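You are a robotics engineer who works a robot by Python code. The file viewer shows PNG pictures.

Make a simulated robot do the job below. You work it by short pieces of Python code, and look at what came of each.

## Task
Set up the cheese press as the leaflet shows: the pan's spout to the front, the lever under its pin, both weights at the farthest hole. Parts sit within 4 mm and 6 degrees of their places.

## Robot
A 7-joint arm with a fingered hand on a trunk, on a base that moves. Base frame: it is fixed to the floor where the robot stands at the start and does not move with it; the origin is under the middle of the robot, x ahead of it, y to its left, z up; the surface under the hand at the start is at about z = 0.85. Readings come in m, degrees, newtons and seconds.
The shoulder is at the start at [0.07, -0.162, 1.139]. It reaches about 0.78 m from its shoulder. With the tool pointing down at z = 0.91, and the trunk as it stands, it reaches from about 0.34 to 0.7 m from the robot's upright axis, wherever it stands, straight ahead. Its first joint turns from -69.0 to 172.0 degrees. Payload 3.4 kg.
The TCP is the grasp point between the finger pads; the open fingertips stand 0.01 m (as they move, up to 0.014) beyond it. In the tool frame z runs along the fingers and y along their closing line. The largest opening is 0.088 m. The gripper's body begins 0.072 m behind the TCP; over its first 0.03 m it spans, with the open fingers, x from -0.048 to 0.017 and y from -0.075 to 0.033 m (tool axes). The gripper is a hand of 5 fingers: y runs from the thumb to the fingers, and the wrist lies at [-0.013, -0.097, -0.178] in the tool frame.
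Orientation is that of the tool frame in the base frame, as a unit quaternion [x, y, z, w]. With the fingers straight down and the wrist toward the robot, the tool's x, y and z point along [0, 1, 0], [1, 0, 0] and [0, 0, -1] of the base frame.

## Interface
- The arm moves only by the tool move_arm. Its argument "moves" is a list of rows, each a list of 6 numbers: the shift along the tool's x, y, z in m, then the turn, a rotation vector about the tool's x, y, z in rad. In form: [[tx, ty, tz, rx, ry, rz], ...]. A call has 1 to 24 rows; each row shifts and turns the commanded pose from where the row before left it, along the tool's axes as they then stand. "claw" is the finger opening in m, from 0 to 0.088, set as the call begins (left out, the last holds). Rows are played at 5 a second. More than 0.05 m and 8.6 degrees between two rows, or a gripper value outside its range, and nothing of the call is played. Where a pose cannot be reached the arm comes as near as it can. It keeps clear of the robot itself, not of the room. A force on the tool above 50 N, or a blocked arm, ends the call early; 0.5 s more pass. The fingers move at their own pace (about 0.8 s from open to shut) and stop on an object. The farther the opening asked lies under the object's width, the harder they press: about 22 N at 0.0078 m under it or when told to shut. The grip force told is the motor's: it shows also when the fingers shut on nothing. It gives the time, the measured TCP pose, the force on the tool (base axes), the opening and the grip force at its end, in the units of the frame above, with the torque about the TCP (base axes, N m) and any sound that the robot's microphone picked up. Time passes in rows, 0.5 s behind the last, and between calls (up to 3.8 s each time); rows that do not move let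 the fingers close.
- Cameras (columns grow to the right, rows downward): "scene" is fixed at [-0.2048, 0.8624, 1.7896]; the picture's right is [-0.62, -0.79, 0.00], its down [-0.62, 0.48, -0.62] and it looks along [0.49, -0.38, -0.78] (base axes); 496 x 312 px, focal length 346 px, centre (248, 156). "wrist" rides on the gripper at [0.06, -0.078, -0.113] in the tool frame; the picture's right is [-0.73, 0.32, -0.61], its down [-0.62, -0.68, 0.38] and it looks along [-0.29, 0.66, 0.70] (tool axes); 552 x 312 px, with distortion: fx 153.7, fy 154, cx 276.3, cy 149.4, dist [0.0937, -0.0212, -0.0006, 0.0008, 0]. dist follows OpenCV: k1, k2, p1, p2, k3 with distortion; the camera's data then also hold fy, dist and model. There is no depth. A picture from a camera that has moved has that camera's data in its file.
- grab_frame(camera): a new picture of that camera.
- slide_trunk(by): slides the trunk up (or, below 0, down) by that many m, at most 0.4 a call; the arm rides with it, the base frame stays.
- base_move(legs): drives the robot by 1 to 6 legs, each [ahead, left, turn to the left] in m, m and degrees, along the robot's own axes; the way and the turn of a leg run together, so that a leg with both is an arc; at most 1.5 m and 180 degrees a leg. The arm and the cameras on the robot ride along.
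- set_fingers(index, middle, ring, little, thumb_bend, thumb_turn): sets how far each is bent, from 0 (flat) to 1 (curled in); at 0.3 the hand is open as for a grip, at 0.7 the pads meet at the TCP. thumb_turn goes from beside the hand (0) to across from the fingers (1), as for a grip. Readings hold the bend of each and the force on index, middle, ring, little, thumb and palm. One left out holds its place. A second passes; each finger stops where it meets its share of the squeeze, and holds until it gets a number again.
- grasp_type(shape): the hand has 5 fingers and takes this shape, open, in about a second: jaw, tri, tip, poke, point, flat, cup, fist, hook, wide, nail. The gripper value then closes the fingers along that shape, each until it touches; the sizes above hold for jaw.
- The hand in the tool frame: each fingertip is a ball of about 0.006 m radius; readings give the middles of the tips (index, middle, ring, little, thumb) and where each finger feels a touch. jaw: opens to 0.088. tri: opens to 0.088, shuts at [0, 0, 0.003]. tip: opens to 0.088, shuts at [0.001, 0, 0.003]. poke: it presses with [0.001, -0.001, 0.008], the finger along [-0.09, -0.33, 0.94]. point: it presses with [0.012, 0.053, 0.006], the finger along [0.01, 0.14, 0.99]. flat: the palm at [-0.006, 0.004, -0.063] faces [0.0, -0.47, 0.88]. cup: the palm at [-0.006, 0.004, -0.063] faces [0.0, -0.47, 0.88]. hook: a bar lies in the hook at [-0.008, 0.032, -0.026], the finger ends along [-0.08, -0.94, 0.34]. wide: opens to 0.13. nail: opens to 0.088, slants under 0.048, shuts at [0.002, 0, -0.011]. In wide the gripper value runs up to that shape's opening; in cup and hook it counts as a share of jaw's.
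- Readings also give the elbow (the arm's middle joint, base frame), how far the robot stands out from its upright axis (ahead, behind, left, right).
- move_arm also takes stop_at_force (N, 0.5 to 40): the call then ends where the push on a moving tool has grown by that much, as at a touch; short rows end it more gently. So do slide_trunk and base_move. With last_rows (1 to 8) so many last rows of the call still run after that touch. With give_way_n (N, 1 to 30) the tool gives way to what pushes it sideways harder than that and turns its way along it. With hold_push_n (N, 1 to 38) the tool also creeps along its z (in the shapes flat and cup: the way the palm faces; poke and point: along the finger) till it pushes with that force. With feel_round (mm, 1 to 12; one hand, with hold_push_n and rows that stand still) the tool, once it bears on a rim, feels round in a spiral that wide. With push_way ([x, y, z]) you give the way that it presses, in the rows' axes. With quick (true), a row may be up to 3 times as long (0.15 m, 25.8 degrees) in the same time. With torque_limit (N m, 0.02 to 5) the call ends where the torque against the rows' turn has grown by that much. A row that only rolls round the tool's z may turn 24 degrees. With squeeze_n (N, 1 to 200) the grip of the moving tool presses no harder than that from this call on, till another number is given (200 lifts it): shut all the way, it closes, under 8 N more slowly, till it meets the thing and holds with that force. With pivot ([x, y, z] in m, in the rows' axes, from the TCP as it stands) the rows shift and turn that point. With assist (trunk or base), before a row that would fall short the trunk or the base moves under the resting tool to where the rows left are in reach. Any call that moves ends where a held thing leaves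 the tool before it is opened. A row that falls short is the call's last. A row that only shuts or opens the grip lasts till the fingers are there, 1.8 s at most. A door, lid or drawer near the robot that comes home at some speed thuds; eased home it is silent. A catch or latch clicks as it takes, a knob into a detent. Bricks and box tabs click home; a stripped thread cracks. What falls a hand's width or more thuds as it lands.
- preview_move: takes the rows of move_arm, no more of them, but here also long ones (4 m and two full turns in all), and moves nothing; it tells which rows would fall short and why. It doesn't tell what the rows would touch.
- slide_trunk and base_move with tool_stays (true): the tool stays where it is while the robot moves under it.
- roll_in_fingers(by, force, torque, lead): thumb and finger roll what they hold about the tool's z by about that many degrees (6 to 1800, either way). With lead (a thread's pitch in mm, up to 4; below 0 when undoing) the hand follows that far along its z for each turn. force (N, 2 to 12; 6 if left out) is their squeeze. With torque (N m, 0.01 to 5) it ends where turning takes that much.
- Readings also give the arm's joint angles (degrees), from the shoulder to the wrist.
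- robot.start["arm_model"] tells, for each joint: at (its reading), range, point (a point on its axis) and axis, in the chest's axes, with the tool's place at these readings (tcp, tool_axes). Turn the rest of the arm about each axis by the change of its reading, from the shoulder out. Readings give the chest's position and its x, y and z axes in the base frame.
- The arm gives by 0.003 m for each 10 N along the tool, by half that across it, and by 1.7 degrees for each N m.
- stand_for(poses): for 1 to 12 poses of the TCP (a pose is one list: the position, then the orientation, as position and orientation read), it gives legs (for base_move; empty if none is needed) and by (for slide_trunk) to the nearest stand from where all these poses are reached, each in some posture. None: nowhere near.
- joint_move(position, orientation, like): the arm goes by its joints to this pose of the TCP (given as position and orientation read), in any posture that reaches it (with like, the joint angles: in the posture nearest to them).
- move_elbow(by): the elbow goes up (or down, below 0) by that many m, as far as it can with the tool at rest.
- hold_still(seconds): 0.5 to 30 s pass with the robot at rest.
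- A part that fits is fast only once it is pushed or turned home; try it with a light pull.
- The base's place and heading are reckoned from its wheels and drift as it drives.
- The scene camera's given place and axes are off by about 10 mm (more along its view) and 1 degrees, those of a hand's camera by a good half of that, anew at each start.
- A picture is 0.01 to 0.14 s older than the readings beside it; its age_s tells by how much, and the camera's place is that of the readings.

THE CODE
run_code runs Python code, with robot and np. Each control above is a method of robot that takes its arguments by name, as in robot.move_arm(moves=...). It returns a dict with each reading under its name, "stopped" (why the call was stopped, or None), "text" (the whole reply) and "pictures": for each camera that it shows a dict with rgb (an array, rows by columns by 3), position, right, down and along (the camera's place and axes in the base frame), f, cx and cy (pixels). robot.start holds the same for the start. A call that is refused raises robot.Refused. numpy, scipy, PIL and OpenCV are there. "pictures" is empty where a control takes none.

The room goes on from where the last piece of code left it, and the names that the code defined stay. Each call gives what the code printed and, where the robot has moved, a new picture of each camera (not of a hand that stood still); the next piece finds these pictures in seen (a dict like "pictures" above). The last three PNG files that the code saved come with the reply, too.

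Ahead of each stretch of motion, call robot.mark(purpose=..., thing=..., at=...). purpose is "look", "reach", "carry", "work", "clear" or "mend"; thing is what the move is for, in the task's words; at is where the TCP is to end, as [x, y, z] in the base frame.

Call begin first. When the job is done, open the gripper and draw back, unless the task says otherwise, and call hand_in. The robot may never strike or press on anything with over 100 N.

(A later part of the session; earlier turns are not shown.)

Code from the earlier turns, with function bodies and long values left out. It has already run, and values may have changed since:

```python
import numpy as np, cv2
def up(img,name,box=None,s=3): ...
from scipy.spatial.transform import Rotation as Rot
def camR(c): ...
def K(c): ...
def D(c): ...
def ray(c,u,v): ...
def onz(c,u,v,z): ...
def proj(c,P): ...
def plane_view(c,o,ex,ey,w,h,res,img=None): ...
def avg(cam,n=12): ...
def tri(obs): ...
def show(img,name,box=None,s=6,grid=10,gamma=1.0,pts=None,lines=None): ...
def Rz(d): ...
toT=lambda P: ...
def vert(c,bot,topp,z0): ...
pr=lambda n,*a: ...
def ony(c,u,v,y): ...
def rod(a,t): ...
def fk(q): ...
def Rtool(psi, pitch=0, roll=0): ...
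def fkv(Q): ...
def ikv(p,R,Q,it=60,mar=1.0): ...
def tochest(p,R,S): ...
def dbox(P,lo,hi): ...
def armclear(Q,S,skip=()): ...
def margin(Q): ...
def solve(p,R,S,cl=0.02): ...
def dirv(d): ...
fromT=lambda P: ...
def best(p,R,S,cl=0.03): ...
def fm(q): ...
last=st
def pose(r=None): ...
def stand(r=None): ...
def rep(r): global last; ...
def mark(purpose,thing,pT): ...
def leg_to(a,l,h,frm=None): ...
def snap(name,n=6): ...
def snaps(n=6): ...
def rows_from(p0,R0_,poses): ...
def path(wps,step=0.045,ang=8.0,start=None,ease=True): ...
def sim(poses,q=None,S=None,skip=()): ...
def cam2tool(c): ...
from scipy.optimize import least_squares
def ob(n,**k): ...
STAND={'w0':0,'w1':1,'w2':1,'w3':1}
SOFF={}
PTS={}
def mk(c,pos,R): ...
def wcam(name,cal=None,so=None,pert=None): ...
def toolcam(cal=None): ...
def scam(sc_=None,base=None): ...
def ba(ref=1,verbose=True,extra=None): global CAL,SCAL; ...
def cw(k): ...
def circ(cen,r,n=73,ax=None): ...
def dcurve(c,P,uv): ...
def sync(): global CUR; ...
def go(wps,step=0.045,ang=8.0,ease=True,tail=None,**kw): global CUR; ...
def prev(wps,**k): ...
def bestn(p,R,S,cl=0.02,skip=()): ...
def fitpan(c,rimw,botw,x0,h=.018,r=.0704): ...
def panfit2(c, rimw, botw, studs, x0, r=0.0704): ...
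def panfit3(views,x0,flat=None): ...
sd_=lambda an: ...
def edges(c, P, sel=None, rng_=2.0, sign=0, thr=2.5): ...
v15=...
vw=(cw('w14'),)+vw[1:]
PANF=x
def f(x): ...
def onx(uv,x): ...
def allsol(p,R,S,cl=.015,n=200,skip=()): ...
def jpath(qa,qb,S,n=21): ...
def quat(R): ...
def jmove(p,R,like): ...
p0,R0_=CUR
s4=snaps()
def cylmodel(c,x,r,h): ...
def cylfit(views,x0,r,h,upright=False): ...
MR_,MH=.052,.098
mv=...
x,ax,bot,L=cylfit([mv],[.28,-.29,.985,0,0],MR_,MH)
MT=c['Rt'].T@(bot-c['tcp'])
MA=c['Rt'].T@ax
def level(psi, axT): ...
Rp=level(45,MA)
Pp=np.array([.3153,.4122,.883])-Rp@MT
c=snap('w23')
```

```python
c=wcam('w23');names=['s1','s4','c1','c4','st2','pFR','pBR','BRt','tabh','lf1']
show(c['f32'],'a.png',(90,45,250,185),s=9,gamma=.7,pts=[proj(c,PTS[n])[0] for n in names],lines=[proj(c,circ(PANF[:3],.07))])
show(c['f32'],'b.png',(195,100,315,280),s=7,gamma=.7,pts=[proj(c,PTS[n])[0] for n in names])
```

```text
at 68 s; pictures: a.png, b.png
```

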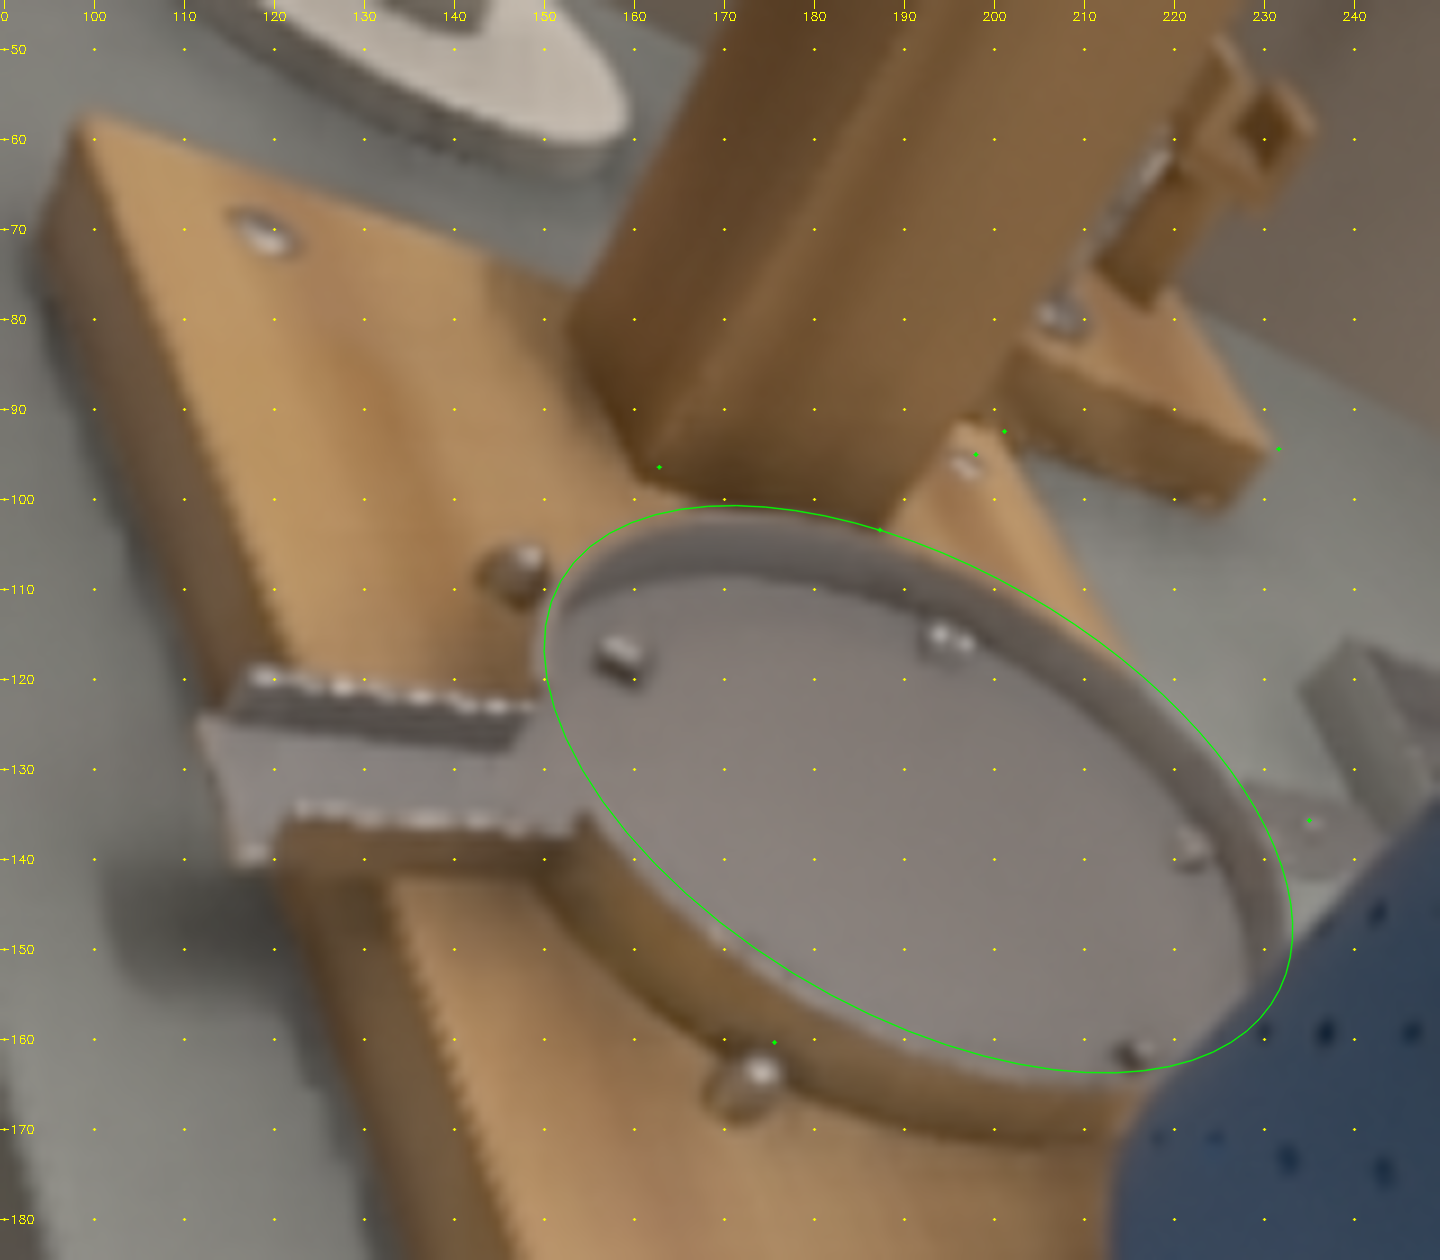

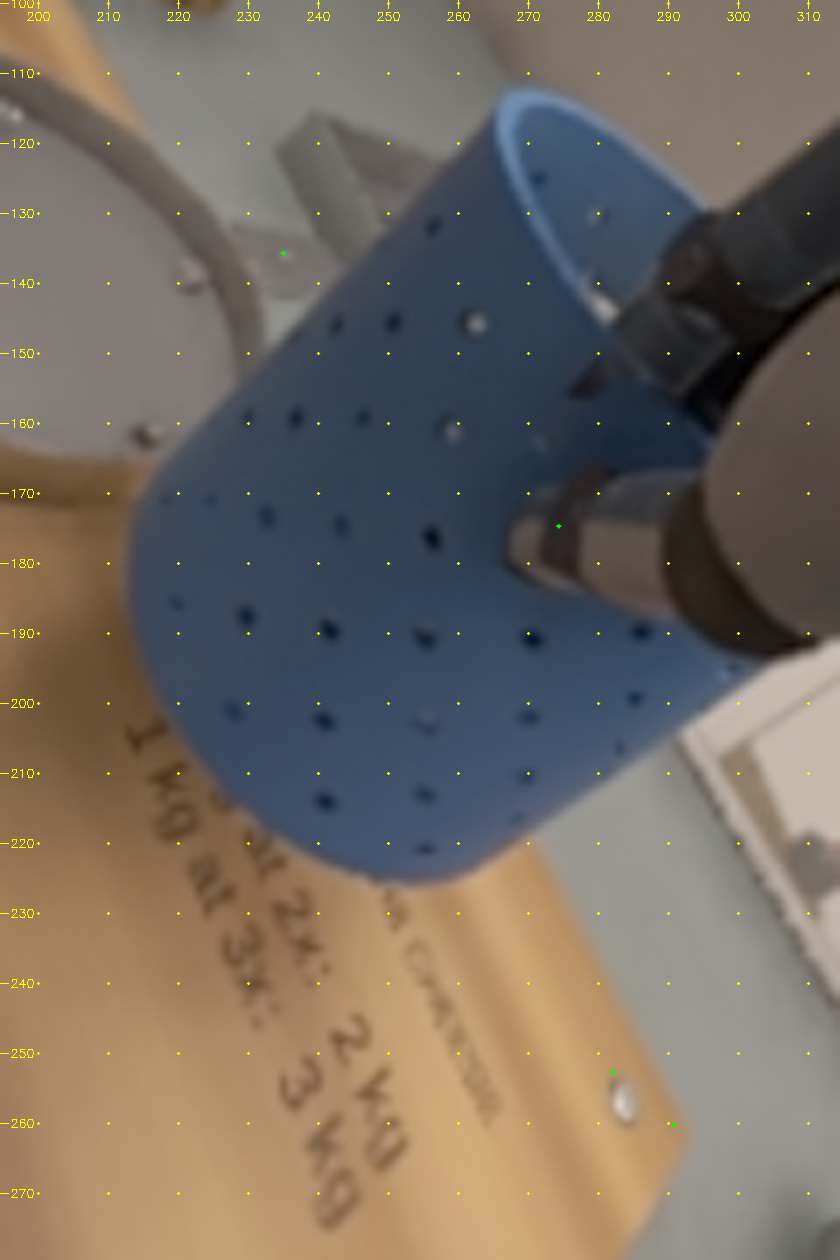

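```python
ob('s1',w23=(196.8,96.2));ob('s4',w23=(283.7,256.7));ob('s2',w23=(118.8,70.5),s=(247.1,231));ob('st2',w23=(174.2,163.5));ob('st3',w23=(148.3,106.2),s=(262,208.5));ob('pFR',w23=(160.8,98));ob('BRt',w23=(230.7,94.7));ob('tabh',w23=(235.5,136));ob('c4',w23=(293.5,261.5,.8))
ob('pFL',w23=(152.3,80.5,.8),s=(236.3,221.3));ob('c2',w23=(98.5,57,.8),s=(247.5,239.5,.7))
ob('wh',w17=(109.2,176.2),w18=(129.3,157),s=(357.5,99.2));ob('l2c',w17=(167,130.3),w18=(189,138.3),w20=(203,119.7),w22=(193.5,134.7),w19=(190.3,139.7),s=(347.5,88.3,.8));ob('lf2',w17=(58,23,.8),w18=(123.3,48,.8))
ba(verbose=True)
def toS(P,s):
    so=SOFF.get(s,np.zeros(3));return (np.array(P)-[.3+so[0],.4+so[1],0])@Rz(np.degrees(so[2]))+[.3,.4,0]
```

```text
cost 78.37819654546915 194 cal mm [-2.6 -6.9  2.9] [0.3 0.5 0.5] deg [ 0.35  0.   -0.08] [0.1  0.07 0.09]
scene [ 0.0004  0.0051  0.0061 -0.0011 -0.0016 -0.0135] {0: array([-0.001 ,  0.0066, -0.0097]), 2: array([ 0.0031,  0.0046, -0.0049])}
{'w0': [], 'w1': [], 'w10': [('c1b', [0.3, -1.4]), ('trh2', [0.8, 0.2])], 'w11': [('c1b', [0.9, 0.3]), ('c4', [-1.8, 0.5])], 'w12': [], 'w14': [], 'w15': [('trc', [-0.3, -1.7]), ('lf2', [-0.4, 1.2])], 'w17': [('lf2', [0.1, -0.9])], 'w18': [('lf2', [0.8, -0.8])], 'w19': [], 'w2': [('lf2', [-1.1, 0.3])], 'w20': [], 'w22': [('l2c', [-0.8, 0.3])], 'w23': [('c4', [-1.2, 1.2])], 'w3': [('c4', [1.0, -2.0])], 'w4': [], 'w5': [('trh2', [0.0, -1.0])], 'w6': [], 'w7': [], 'w9': [], 's': [('c3', [0.2, -1.0])], 'tips': [[-0.7, -0.5], [-0.3, -0.5], [0.5, -0.3], [-0.1, -0.0], [-0.5, -0.4], [0.1, -1.5], [1.5, -4.7]]}
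BLt [0.526  0.706  0.8841]; BLb [0.5254 0.7049 0.8483]; FLt [0.3773 0.7066 0.8837]; FLb [0.377  0.7073 0.8529]; BRt [0.5251 0.6062 0.8853]; FRt [0.3756 0.6078 0.8849]; c1 [0.3996 0.5666 0.8779]; c1b [0.3993 0.5662 0.8519]; s1 [0.3812 0.5477 0.8798]; tabh [0.4659 0.4502 0.8544]; trh [0.5393 0.4072 0.855 ]; trc [0.4905 0.3708 0.8803]; tcor [0.8542 0.7627 0.8518]; pA [0.6988 0.6917 0.8597]; pB [0.7208 0.6298 0.8613]; pC [0.6121 0.6277 0.8619]; pegc [0.4403 0.6351 0.8896]; knob [0.4009 0.6825 0.9326]; pegt [0.4408 0.6349 0.9559]; lf1 [0.5405 0.3037 0.8549]; s4 [0.3767 0.1593 0.8805]; c4 [0.3962 0.1382 0.8755]; BRb [0.5256 0.6114 0.8527]; s3 [0.2462 0.1602 0.8793]; c3 [0.2268 0.1425 0.8796]; st1 [0.3673 0.3589 0.8882]; st2 [0.2607 0.3608 0.8883]; pBR [0.3374 0.5041 0.8809]; pBL [0.3378 0.5471 0.8805]; pFR [0.2925 0.5044 0.8815]; trh2 [0.5487 0.4722 0.8518]; lf2 [ 0.5319 -0.1163  0.8568]; levFt [0.7717 0.2014 0.8771]; levFb [0.7754 0.1948 0.846 ]; levBt [0.788  0.2015 0.8788]; st4 [0.3682 0.4663 0.8882]; s2 [0.2501 0.5488 0.8795]; st3 [0.2615 0.4678 0.8889]; pFL [0.293  0.5475 0.8823]; c2 [0.2324 0.5675 0.8788]; wh [ 0.2981 -0.159   0.876 ]; l2c [ 0.3733 -0.2206  0.8521];
at 68 s; pictures: none, as the robot has not moved
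```

```python
c=cw('w23')
v23=(c,[(149,117),(151,108.5),(158,103),(170,101.3),(185,103.5),(200,109.8),(215,119.5),(226,131),(232.2,145),(160,141.5),(170,149.8),(182,157.7),(195,163.2),(208,165.5)],[(152,146),(160,155),(168,161),(185,168.7),(200,171.8)],[(sd_(-36),(158.7,116.8)),(sd_(-108),(195.3,115.3)),(sd_(180),(222.3,138)),(sd_(108),(216.5,161.2))],1)
vw=(cw('w14'),)+vw[1:];v15=(cw('w15'),)+v15[1:]
x,a,b,A=panfit3([vw,v15,v23],[.32,.41,.9,0,0,np.pi,.018,.07]);PANF=x
x,a,b,A=panfit3([v23],[.32,.41,.9,0,0,np.pi,.018,.07])
for uv in [(111.3,124),(115.7,141)]: print(onz(c,*uv,.883))
c=wcam('w23');MR_,MH=.0515,.098
def autocyl(c,x,tsel,bsel,lsel):
    for it in range(2):
        a,b,L,ax,bot=cylmodel(c,x,MR_,MH)
        tp=[p for p in edges(c,a,rng_=2.5-it) if tsel(*p)];bt=[p for p in edges(c,b,rng_=2.5-it) if bsel(*p)];sl=[p for l in L for p in edges(c,l,rng_=2.5-it) if lsel(*p)]
        x,ax,bot,LL=cylfit([(c,tp,bt,sl,1)],x,MR_,MH)
    return x,ax,bot,LL,tp+bt+sl
def guess(c):
    ax=c['Rt']@MA;return np.r_[c['tcp']+c['Rt']@MT+MH*ax,-ax[1],ax[0]]
tsel=lambda u,v:v<128 and u<294;bsel=lambda u,v:v-160>(u-220)*1.25+2;lsel=lambda u,v:(v<165 and u<264) or (v>197 and u<298)
x,ax,bot,LL,pp=autocyl(c,guess(c),tsel,bsel,lsel)
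MT=c['Rt'].T@(bot-c['tcp']);MA=c['Rt'].T@ax;print(MT,MA)
show(c['f32'],'a.png',(190,90,340,240),s=8,gamma=.7,lines=[proj(c,l) for l in LL],pts=pp)
Rp=level(45,MA);PB=toS(np.r_[PANF[:2],.883],2);Pp=PB-Rp@MT;print(PB,Pp)
sync();go([(Pp+[-.003,-.03,.048],level(43,MA)),(Pp+[0,0,.028],Rp)],step=.025)
c=snap('w24');STAND['w24']=2;c=wcam('w24',None,SOFF[2]);show(c['f32'],'b.png',(140,70,340,260),s=7,gamma=.7,lines=[proj(c,circ(PANF[:3],.07))])
```

```text
centre [0.3151 0.4124 0.899 ] normal [0.017 0.006 1.   ] tilt 1.0 spout 177.9 h 0.0180 r 0.0703 lowest [0.3816 0.4339 0.8797] rms 0.48
centre [0.315  0.4128 0.8987] normal [ 0.016 -0.009  1.   ] tilt 1.1 spout 178.2 h 0.0179 r 0.0699 lowest [0.3771 0.3815 0.8795] rms 0.51
[0.21606593 0.42905481 0.883     ]
[0.21429148 0.40263564 0.883     ]
top [0.3057 0.2777 1.0375] bottom [0.3036 0.2736 0.9396] axis [0.022 0.041 0.999] tilt 2.7 rms 0.67
top [0.3062 0.2779 1.037 ] bottom [0.3042 0.2735 0.9392] axis [0.021 0.044 0.999] tilt 2.8 rms 0.34
[-0.01204676  0.00893738  0.09203715] [-0.00853225  0.41362101 -0.91040917]
[0.31192254 0.40786739 0.883     ] [0.27024808 0.38419549 0.96299199]
t 69.8 stop None p [0.2717 0.383  0.9937] psi 44.8 z [ 0.308  0.297 -0.904] F [-0.1 -0.9 -6.7] T [-0.14  0.3  -0.01] w 0.0 gf 22.0
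   q [22.9, 17.9, -63.5, 91.7, -1.8, -29.0, 34.1] S [-0.178  0.27   0.865  1.426] ff [16.4, 1.2, 5.2, 1.7, 24.3, 0.1]
    ['touch: [[0.0074, 0.0102, -0.0146], [-0.0095, -0.0028, 0.0009], [-0.0241, -0.0011, -0.0015], [-0.0348, 0.0109, -0.0119], [-0.0013, -0.0048, 0.0033]]', "joints allow a turn about the tool's z of: [50.0, -300.0]"]
   err mm [ 1.5 -1.2  2.7] deg 1.0
at 70 s; pictures: scene, wrist, a.png, b.png
```

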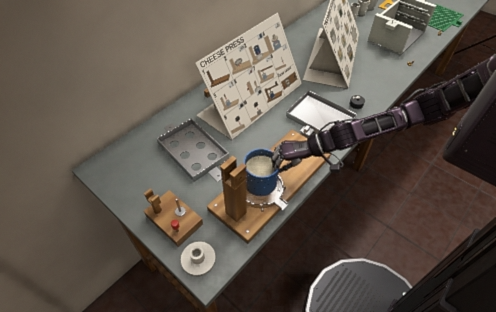

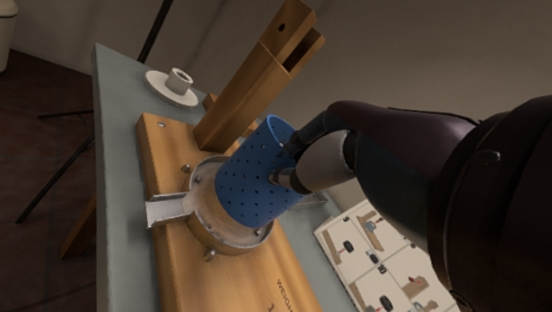

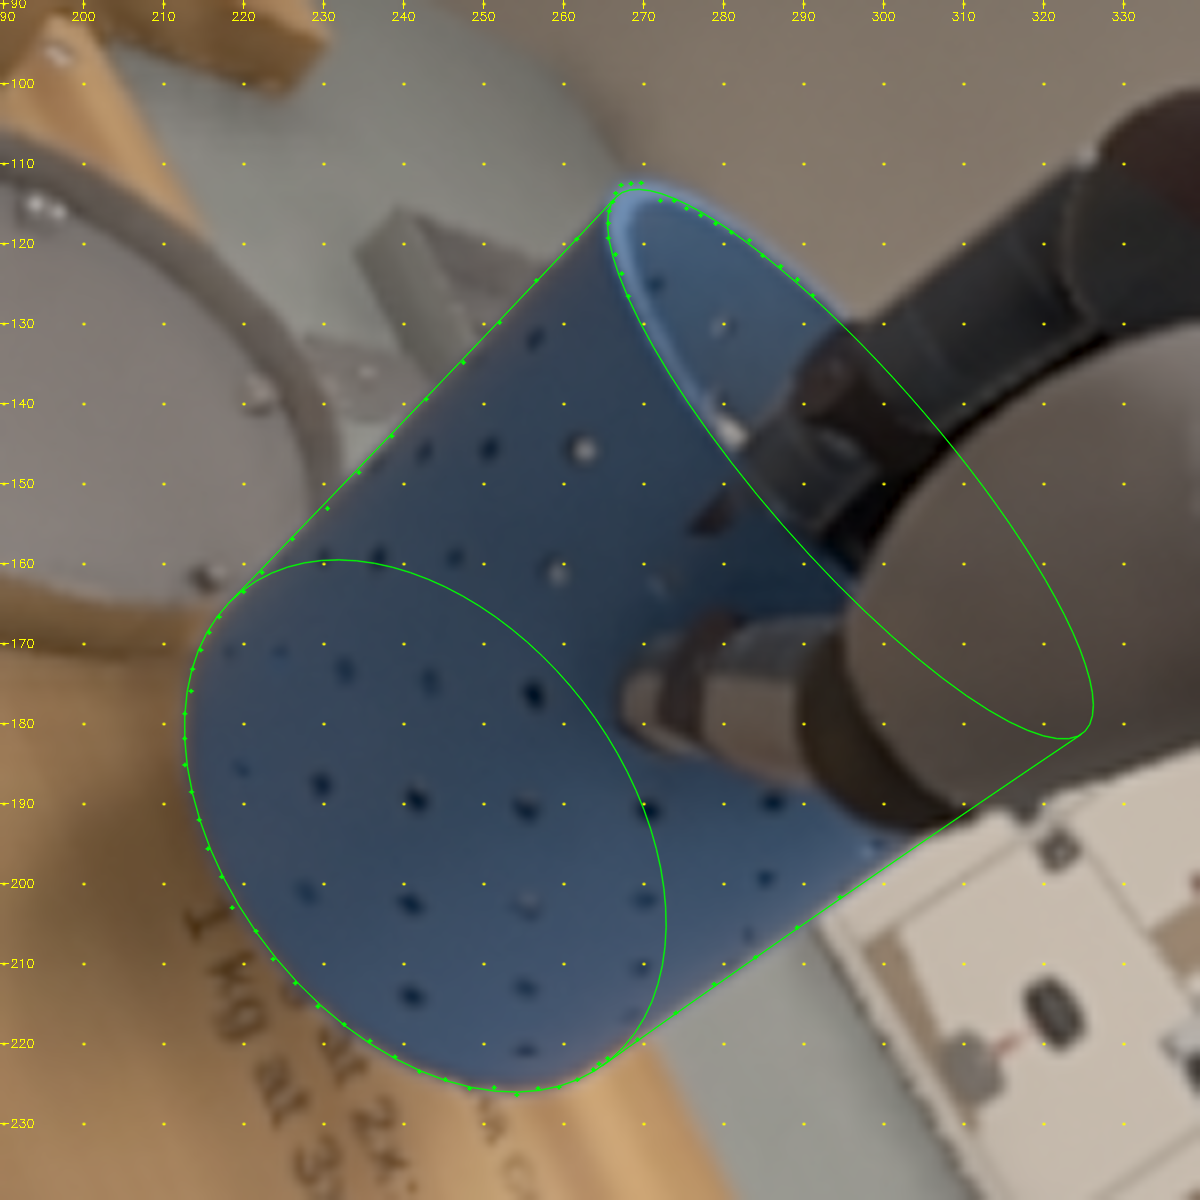

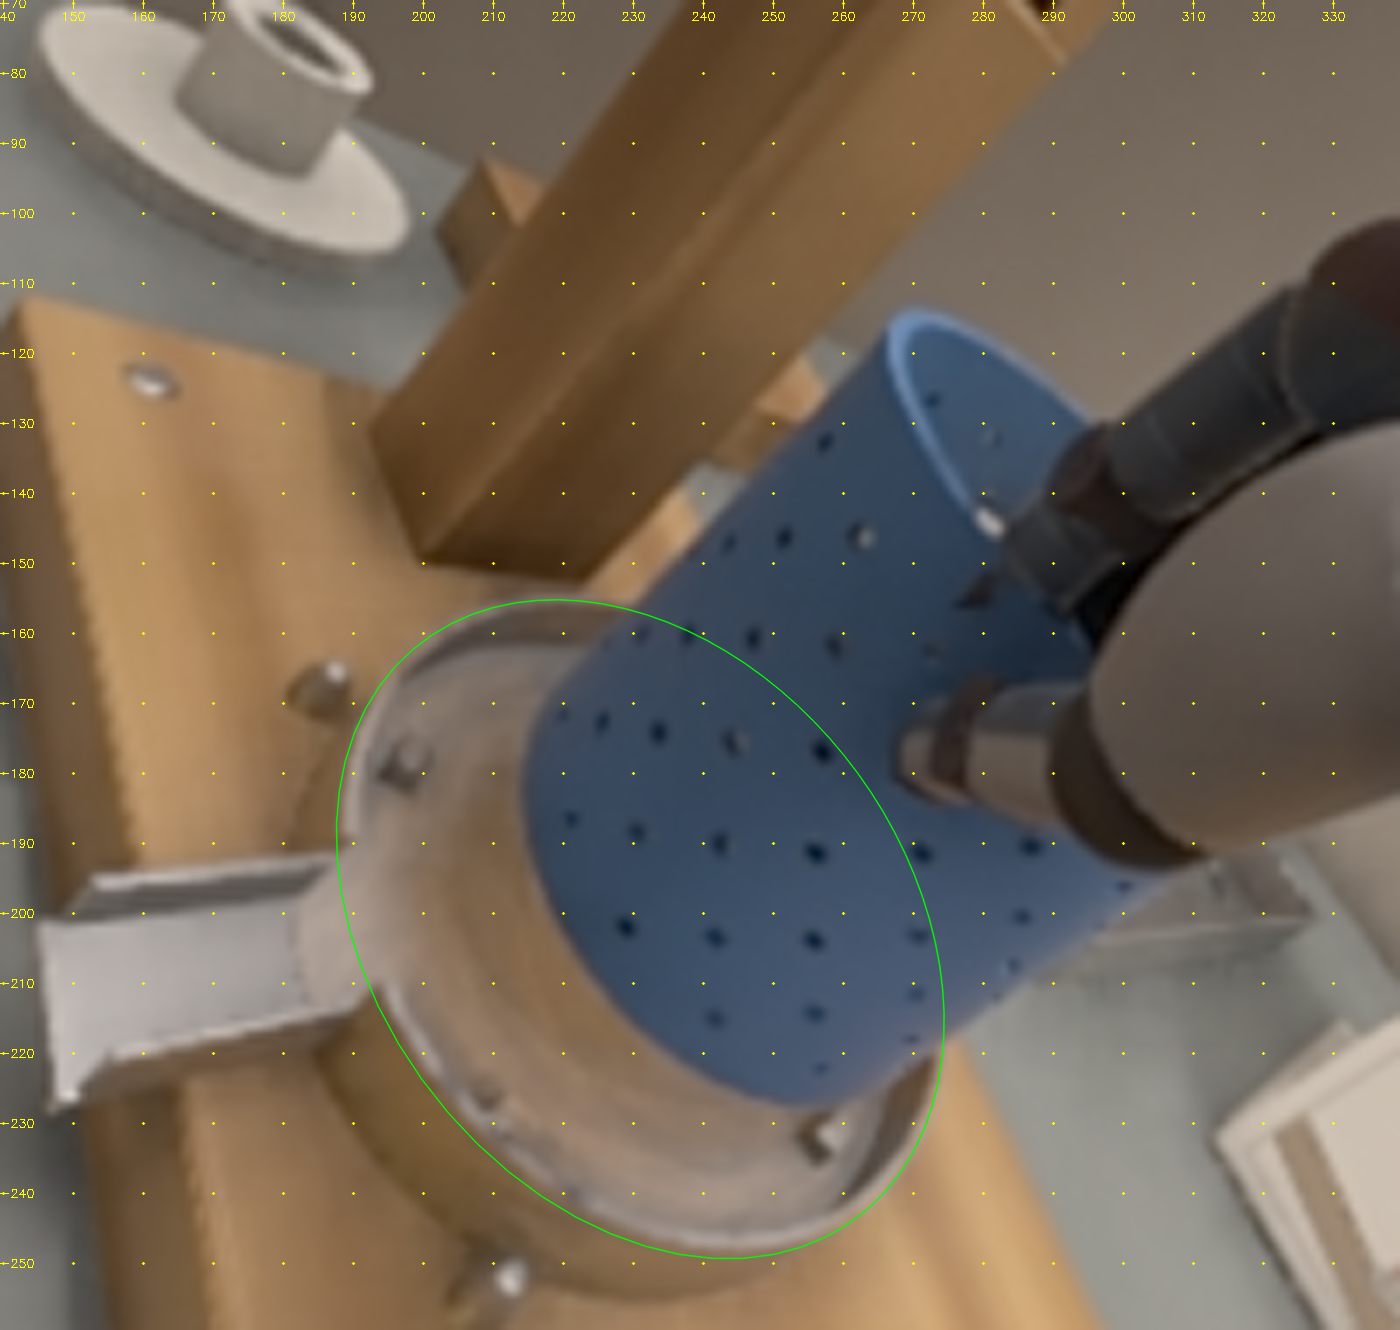

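```python
ob('s2',w24=(161.2,124.3));ob('st3',w24=(187.5,165.5));ob('st2',w24=(212.5,252.3));ob('pFR',w24=(199.5,149.7));ob('pBR',w24=(223,152.8));ob('pFL',w24=(191.8,131,.8));ob('lf1',w24=(313,232))
ba(verbose=False)
c=cw('w24');s4=snaps();sc=scam(base=s4)
v24=(c,[(188.5,184),(190.5,172),(197,162),(208,156.5),(220,155),(194,212),(203,227),(215,238),(228,245.3),(243,248.5),(257,246),(268,237),(274,222)],[(185,220),(194,233),(204,244),(222,254),(236,255.3)],[(sd_(-36),(198.8,177.3)),(sd_(108),(258.3,231.5))],1)
x,a,b,A=panfit3([v24],[.32,.41,.9,0,0,np.pi,.018,.07],flat=.8805);pan24=x
x,ax,bot,LL,pp=autocyl(c,guess(c),lambda u,v:v<128 and u<268,bsel,lsel)
show(c['f32'],'a.png',(190,100,320,240),s=9,gamma=.7,lines=[proj(c,l) for l in LL],pts=pp)
show(s4['f32'],'b.png',(225,135,305,215),s=13,gamma=.7,lines=[proj(sc,l) for l in LL])
show(c['f32'],'c.png',(235,0,335,90),s=13,gamma=.7)
```

```text
cost 79.34247660019648 208 cal mm [-2.6 -6.9  2.9] [0.3 0.4 0.5] deg [ 0.34  0.   -0.08] [0.1  0.07 0.08]
scene [ 0.0002  0.0051  0.0063 -0.0011 -0.0016 -0.0134] {0: array([-0.0007,  0.0066, -0.011 ]), 2: array([ 0.0029,  0.0043, -0.0044])}
centre [0.316 0.413 0.898] normal [0. 0. 1.] tilt 0.0 spout 177.2 h 0.0172 r 0.0702 lowest [0.3845 0.4279 0.8809] rms 0.59
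top [0.3177 0.4092 1.0101] bottom [0.3188 0.4093 0.9121] axis [-0.011 -0.002  1.   ] tilt 0.6 rms 0.82
top [0.3185 0.4096 1.0099] bottom [0.3187 0.4088 0.9119] axis [-0.002  0.008  1.   ] tilt 0.5 rms 0.39
at 70 s; pictures: a.png, b.png, c.png
```

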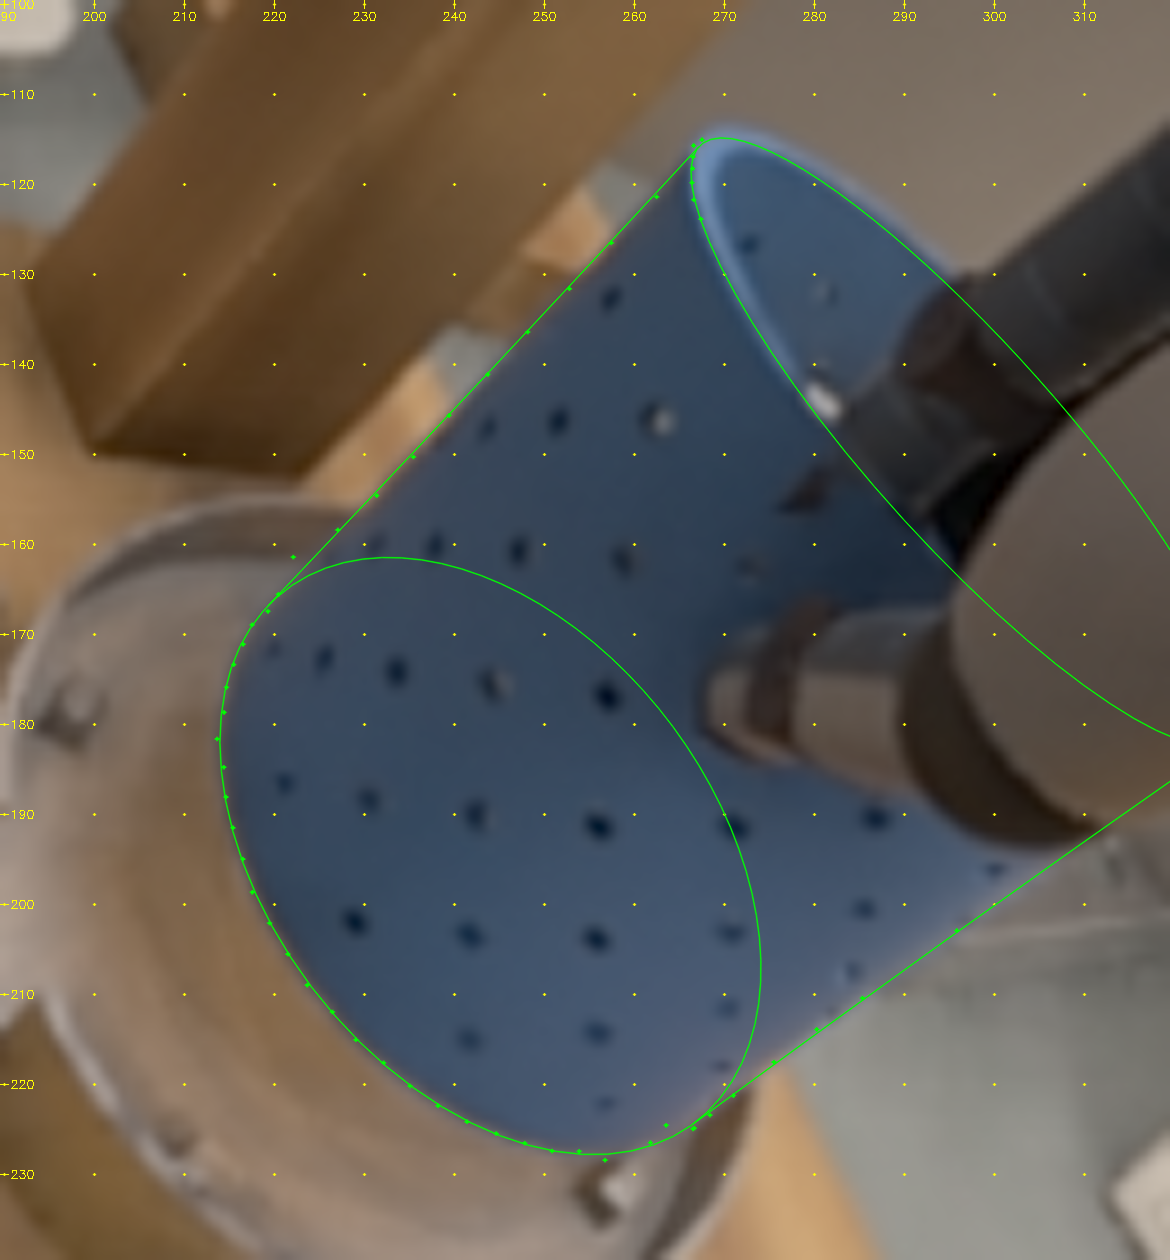

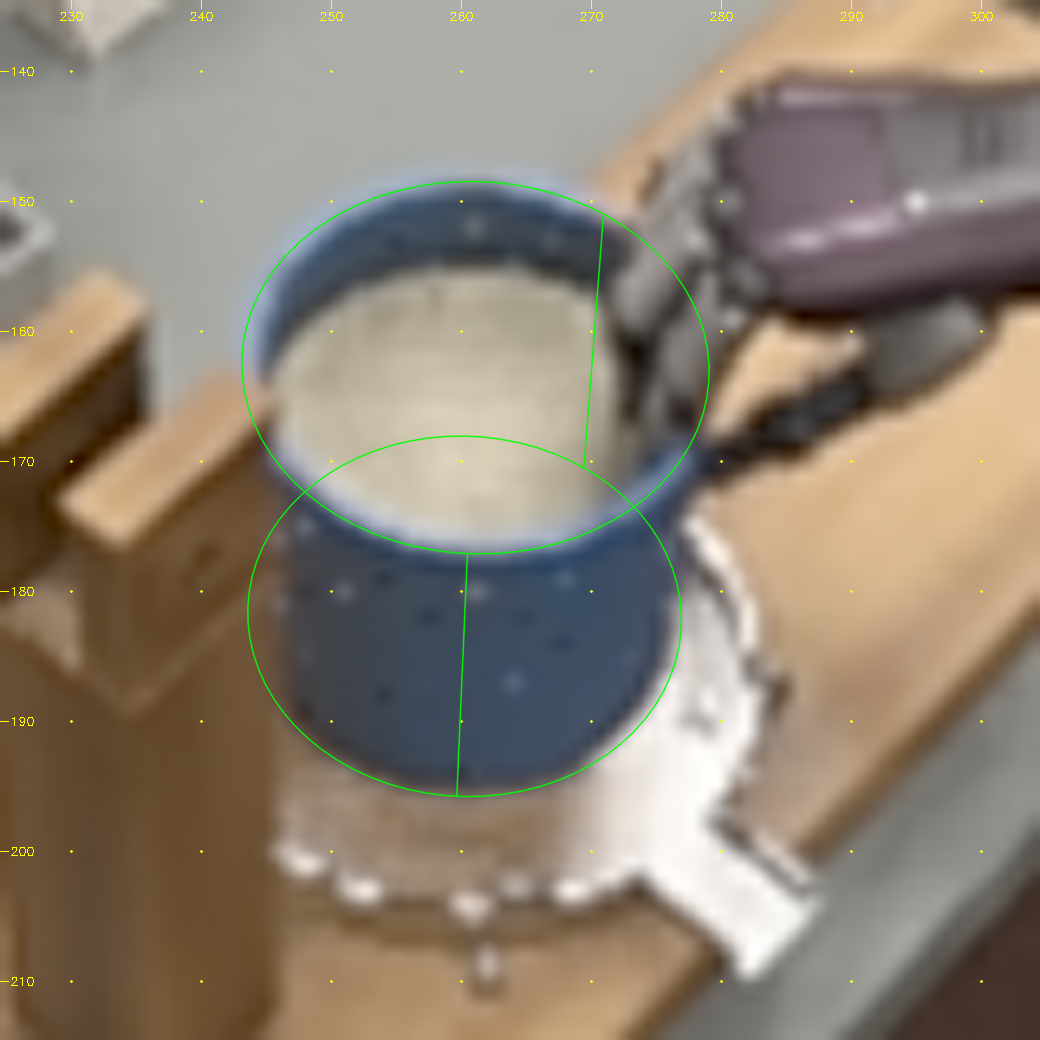

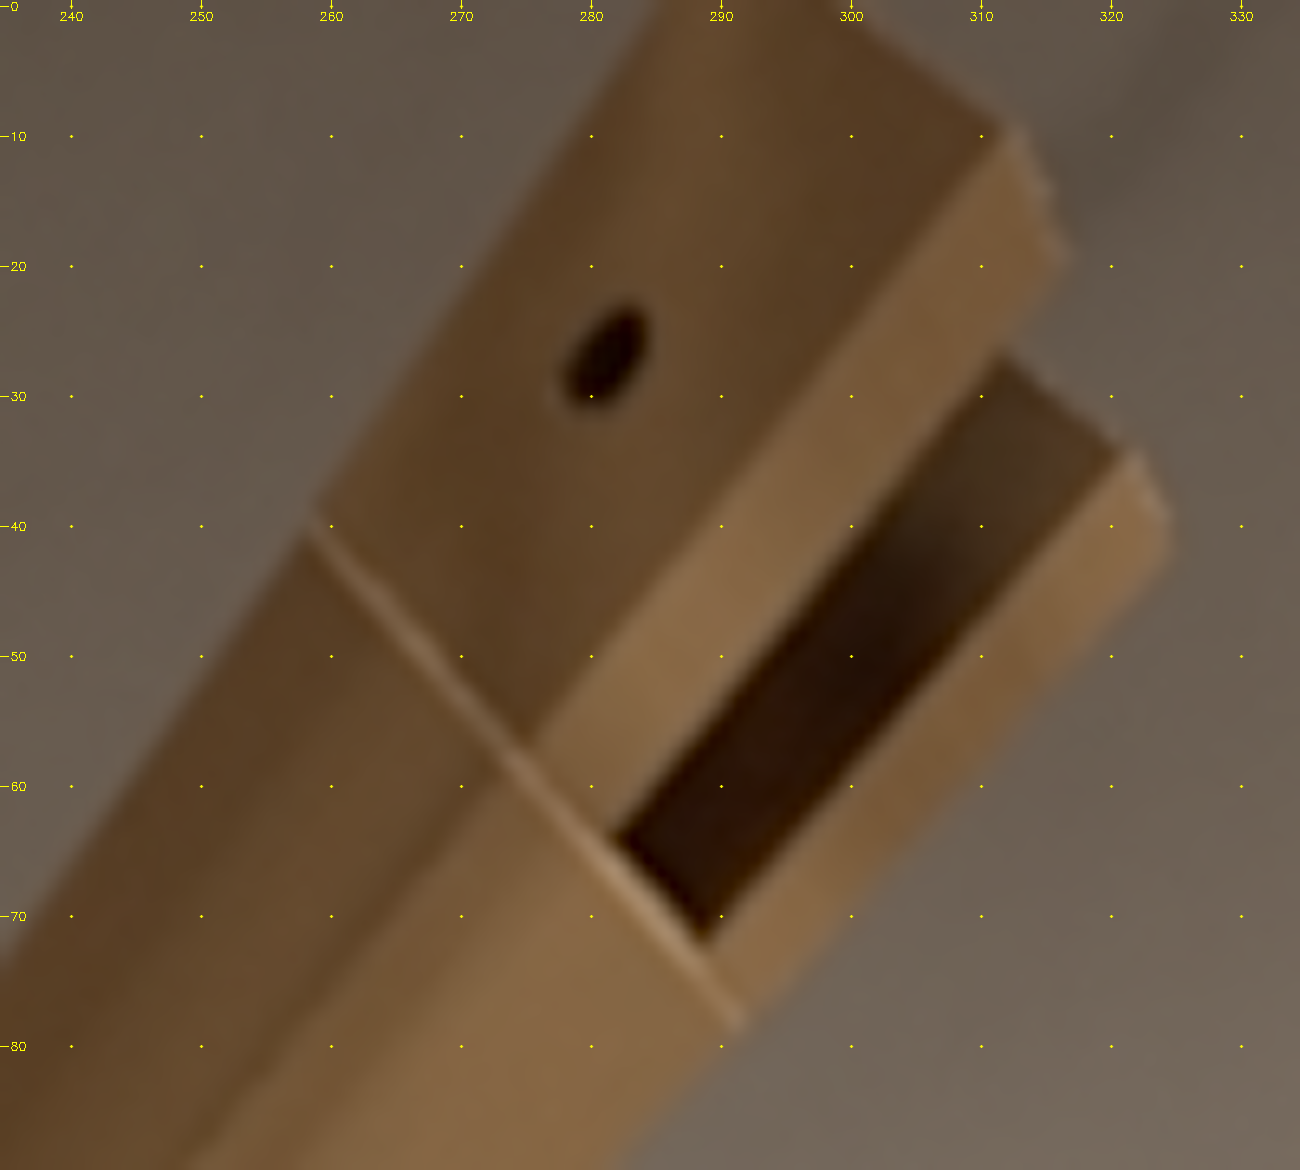

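```python
ob('hole',w24=(281.1,27),s=(240.3,177.4));ob('ptFR',w24=(312.6,9),s=(245.7,165.3));ob('ptBR',w24=(324.8,40.3,.8),s=(232.7,155,.8));ob('slF',w24=(281.7,64));ob('slB',w24=(288.6,72));ob('sfFR',w24=(274.5,57.5));ob('sfFL',w24=(258.3,39.7),s=(234.5,188.5))
sync();p0,R0_=CUR;d=np.array([-.003,.0033,0])
go([(p0+d+[0,0,-.012],R0_),(p0+d+[0,0,-.034],R0_)],step=.003,ease=False,stop_at_force=4)
c=snap('w25');STAND['w25']=2;c=wcam('w25',None,SOFF[2]);print(c['tcp'])
x,ax,bot,LL,pp=autocyl(c,guess(c),lambda u,v:v<128 and u<268,bsel,lsel)
show(c['f32'],'a.png',(170,95,320,250),s=8,gamma=.7,lines=[proj(c,l) for l in LL]+[proj(c,circ(PANF[:3],.07))],pts=pp)
```

```text
t 72.7 stop stopped in row 12: the force on the tool changed by as much as was asked; the commanded pose now lies on the row's line, as far along as the tool got p [0.2678 0.3871 0.9662] psi 44.7 z [ 0.302  0.298 -0.906] F [-0.9  0.2 -5.3] T [-0.13  0.29 -0.02] w 0.0 gf 21.8
   q [20.8, 15.5, -62.6, 85.7, -4.4, -24.3, 34.0] S [-0.178  0.27   0.865  1.426] ff [16.7, 1.1, 5.1, 2.0, 24.0, 0.0]
    ['touch: [[0.0085, 0.0098, -0.0137], [-0.0098, -0.0029, 0.0012], [-0.0227, -0.0013, -0.0018], [-0.0353, 0.0091, -0.0123], [-0.0015, -0.005, 0.0029]]', "joints allow a turn about the tool's z of: [40.0, -300.0]", "stopped in row 12: the force on the tool changed by as much as was asked; the commanded pose now lies on the row's line, as far along as the tool got"]
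   err mm [-1.6  0.8  8.3] deg 0.4
[0.27131415 0.39153163 0.96458119]
top [0.3073 0.41   0.9879] bottom [0.3111 0.4128 0.89  ] axis [-0.039 -0.029  0.999] tilt 2.8 rms 0.97
top [0.3107 0.411  0.9855] bottom [0.313  0.4123 0.8876] axis [-0.024 -0.014  1.   ] tilt 1.6 rms 0.57
at 73 s; pictures: scene, wrist, a.png
```

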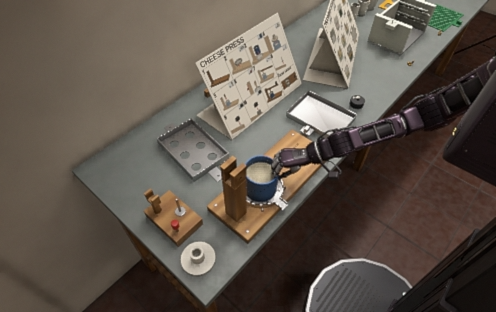

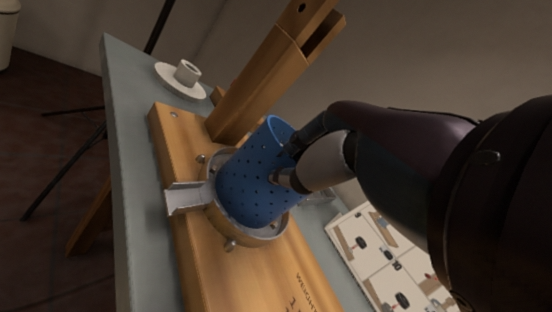

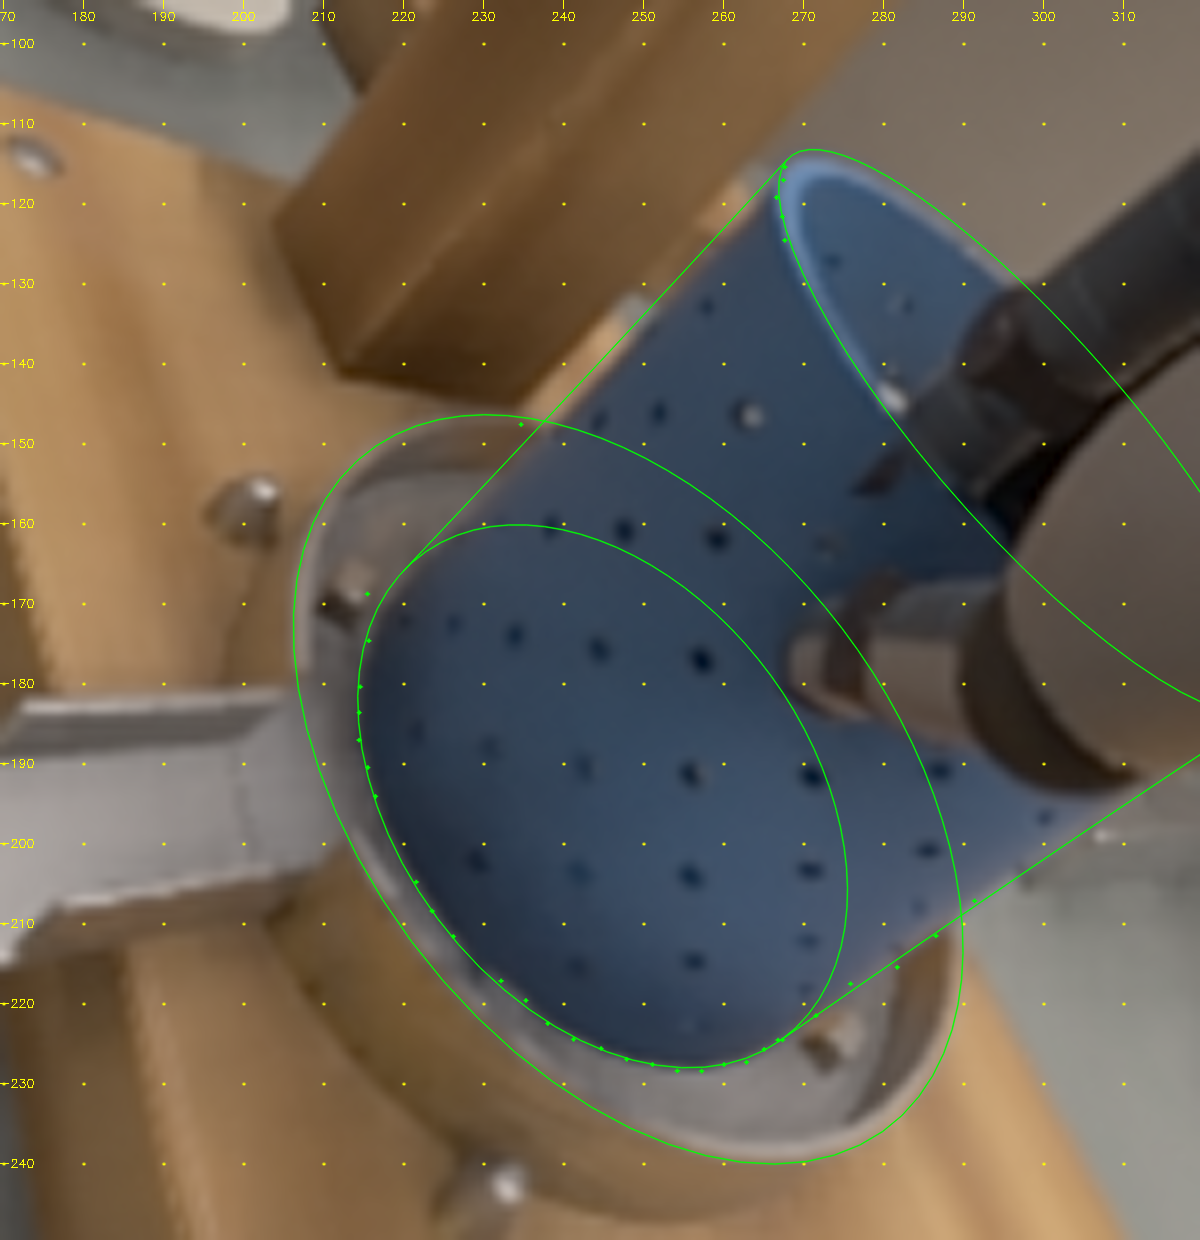

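```python
print(cw('w24')['tcp'],c['tcp'])
sync();p0,R0_=CUR
rep(robot.move_arm(moves=rows_from(p0,R0_,[(p0+[0,0,-.002],R0_)])+[[0]*6]*2))
mark('clear','mould',p0+[-.02,-.02,.07])
if toT(np.array(last['force']))[2]>-4.5:
    rep(robot.move_arm(moves=[[0]*6],claw=0.028));sync();p0,R0_=CUR
    go([(p0+[0,0,.03],R0_),(p0+[-.015,-.01,.075],Rtool(35,15))],step=.02)
c=snap('w26');STAND['w26']=2;c=wcam('w26',None,SOFF[2]);xm=np.r_[PANF[:2],.981,0,0];a,b,L,ax,bot=cylmodel(c,xm,.052,.098)
show(c['f32'],'a.png',(120,70,340,280),s=6,gamma=.7,lines=[proj(c,l) for l in [a,b]+L]+[proj(c,circ(PANF[:3],.07))])
```

```text
[0.2751985  0.38746219 0.99180696] [0.27131415 0.39153163 0.96458119]
t 73.4 stop None p [0.2677 0.3869 0.9659] psi 44.6 z [ 0.307  0.299 -0.903] F [-1.  -0.8  0.2] T [-0.13  0.3  -0.01] w 0.0 gf 21.9
   q [20.7, 15.4, -62.4, 85.4, -4.6, -23.9, 34.0] S [-0.18   0.27   0.865  1.425] ff [17.5, 1.2, 5.1, 2.0, 25.0, 0.0]
    ['mean force: [-0.15, -0.9, -1.71]', 'touch: [[0.0082, 0.0108, -0.0145], [-0.0092, -0.0018, 0.0013], [-0.0225, -0.0009, -0.0019], [-0.0347, 0.01, -0.0121], [-0.0013, -0.004, 0.0034]]', "joints allow a turn about the tool's z of: [40.0, -300.0]"]
t 76.1 stop None p [0.2664 0.3868 0.9645] psi 44.6 z [ 0.304  0.298 -0.905] F [ 0.5 -0.2  0. ] T [ 0.04 -0.01  0.  ] w 0.0278 gf 0.1
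   q [20.6, 15.4, -62.4, 85.4, -4.5, -23.9, 34.0] S [-0.18   0.27   0.865  1.425] ff [0.1, 0.1, 0.0, 0.1, 0.0, 0.1]
    ['mean force: [0.12, 0.11, -0.55]', "joints allow a turn about the tool's z of: [40.0, -300.0]"]
t 77.5 stop None p [0.2497 0.3797 1.0385] psi 34.9 z [ 0.213  0.153 -0.965] F [0.8 0.3 0.3] T [ 0.02 -0.02 -0.03] w 0.0278 gf 0.1
   q [22.5, 14.7, -60.2, 106.3, -0.2, -58.9, 35.1] S [-0.18   0.27   0.865  1.425] ff [0.0, 0.0, 0.0, 0.0, 0.1, 0.1]
    ["joints allow a turn about the tool's z of: [50.0, -240.0]"]
   err mm [-2.5  2.5 -1.1] deg 0.3
at 78 s; pictures: scene, wrist, a.png
```

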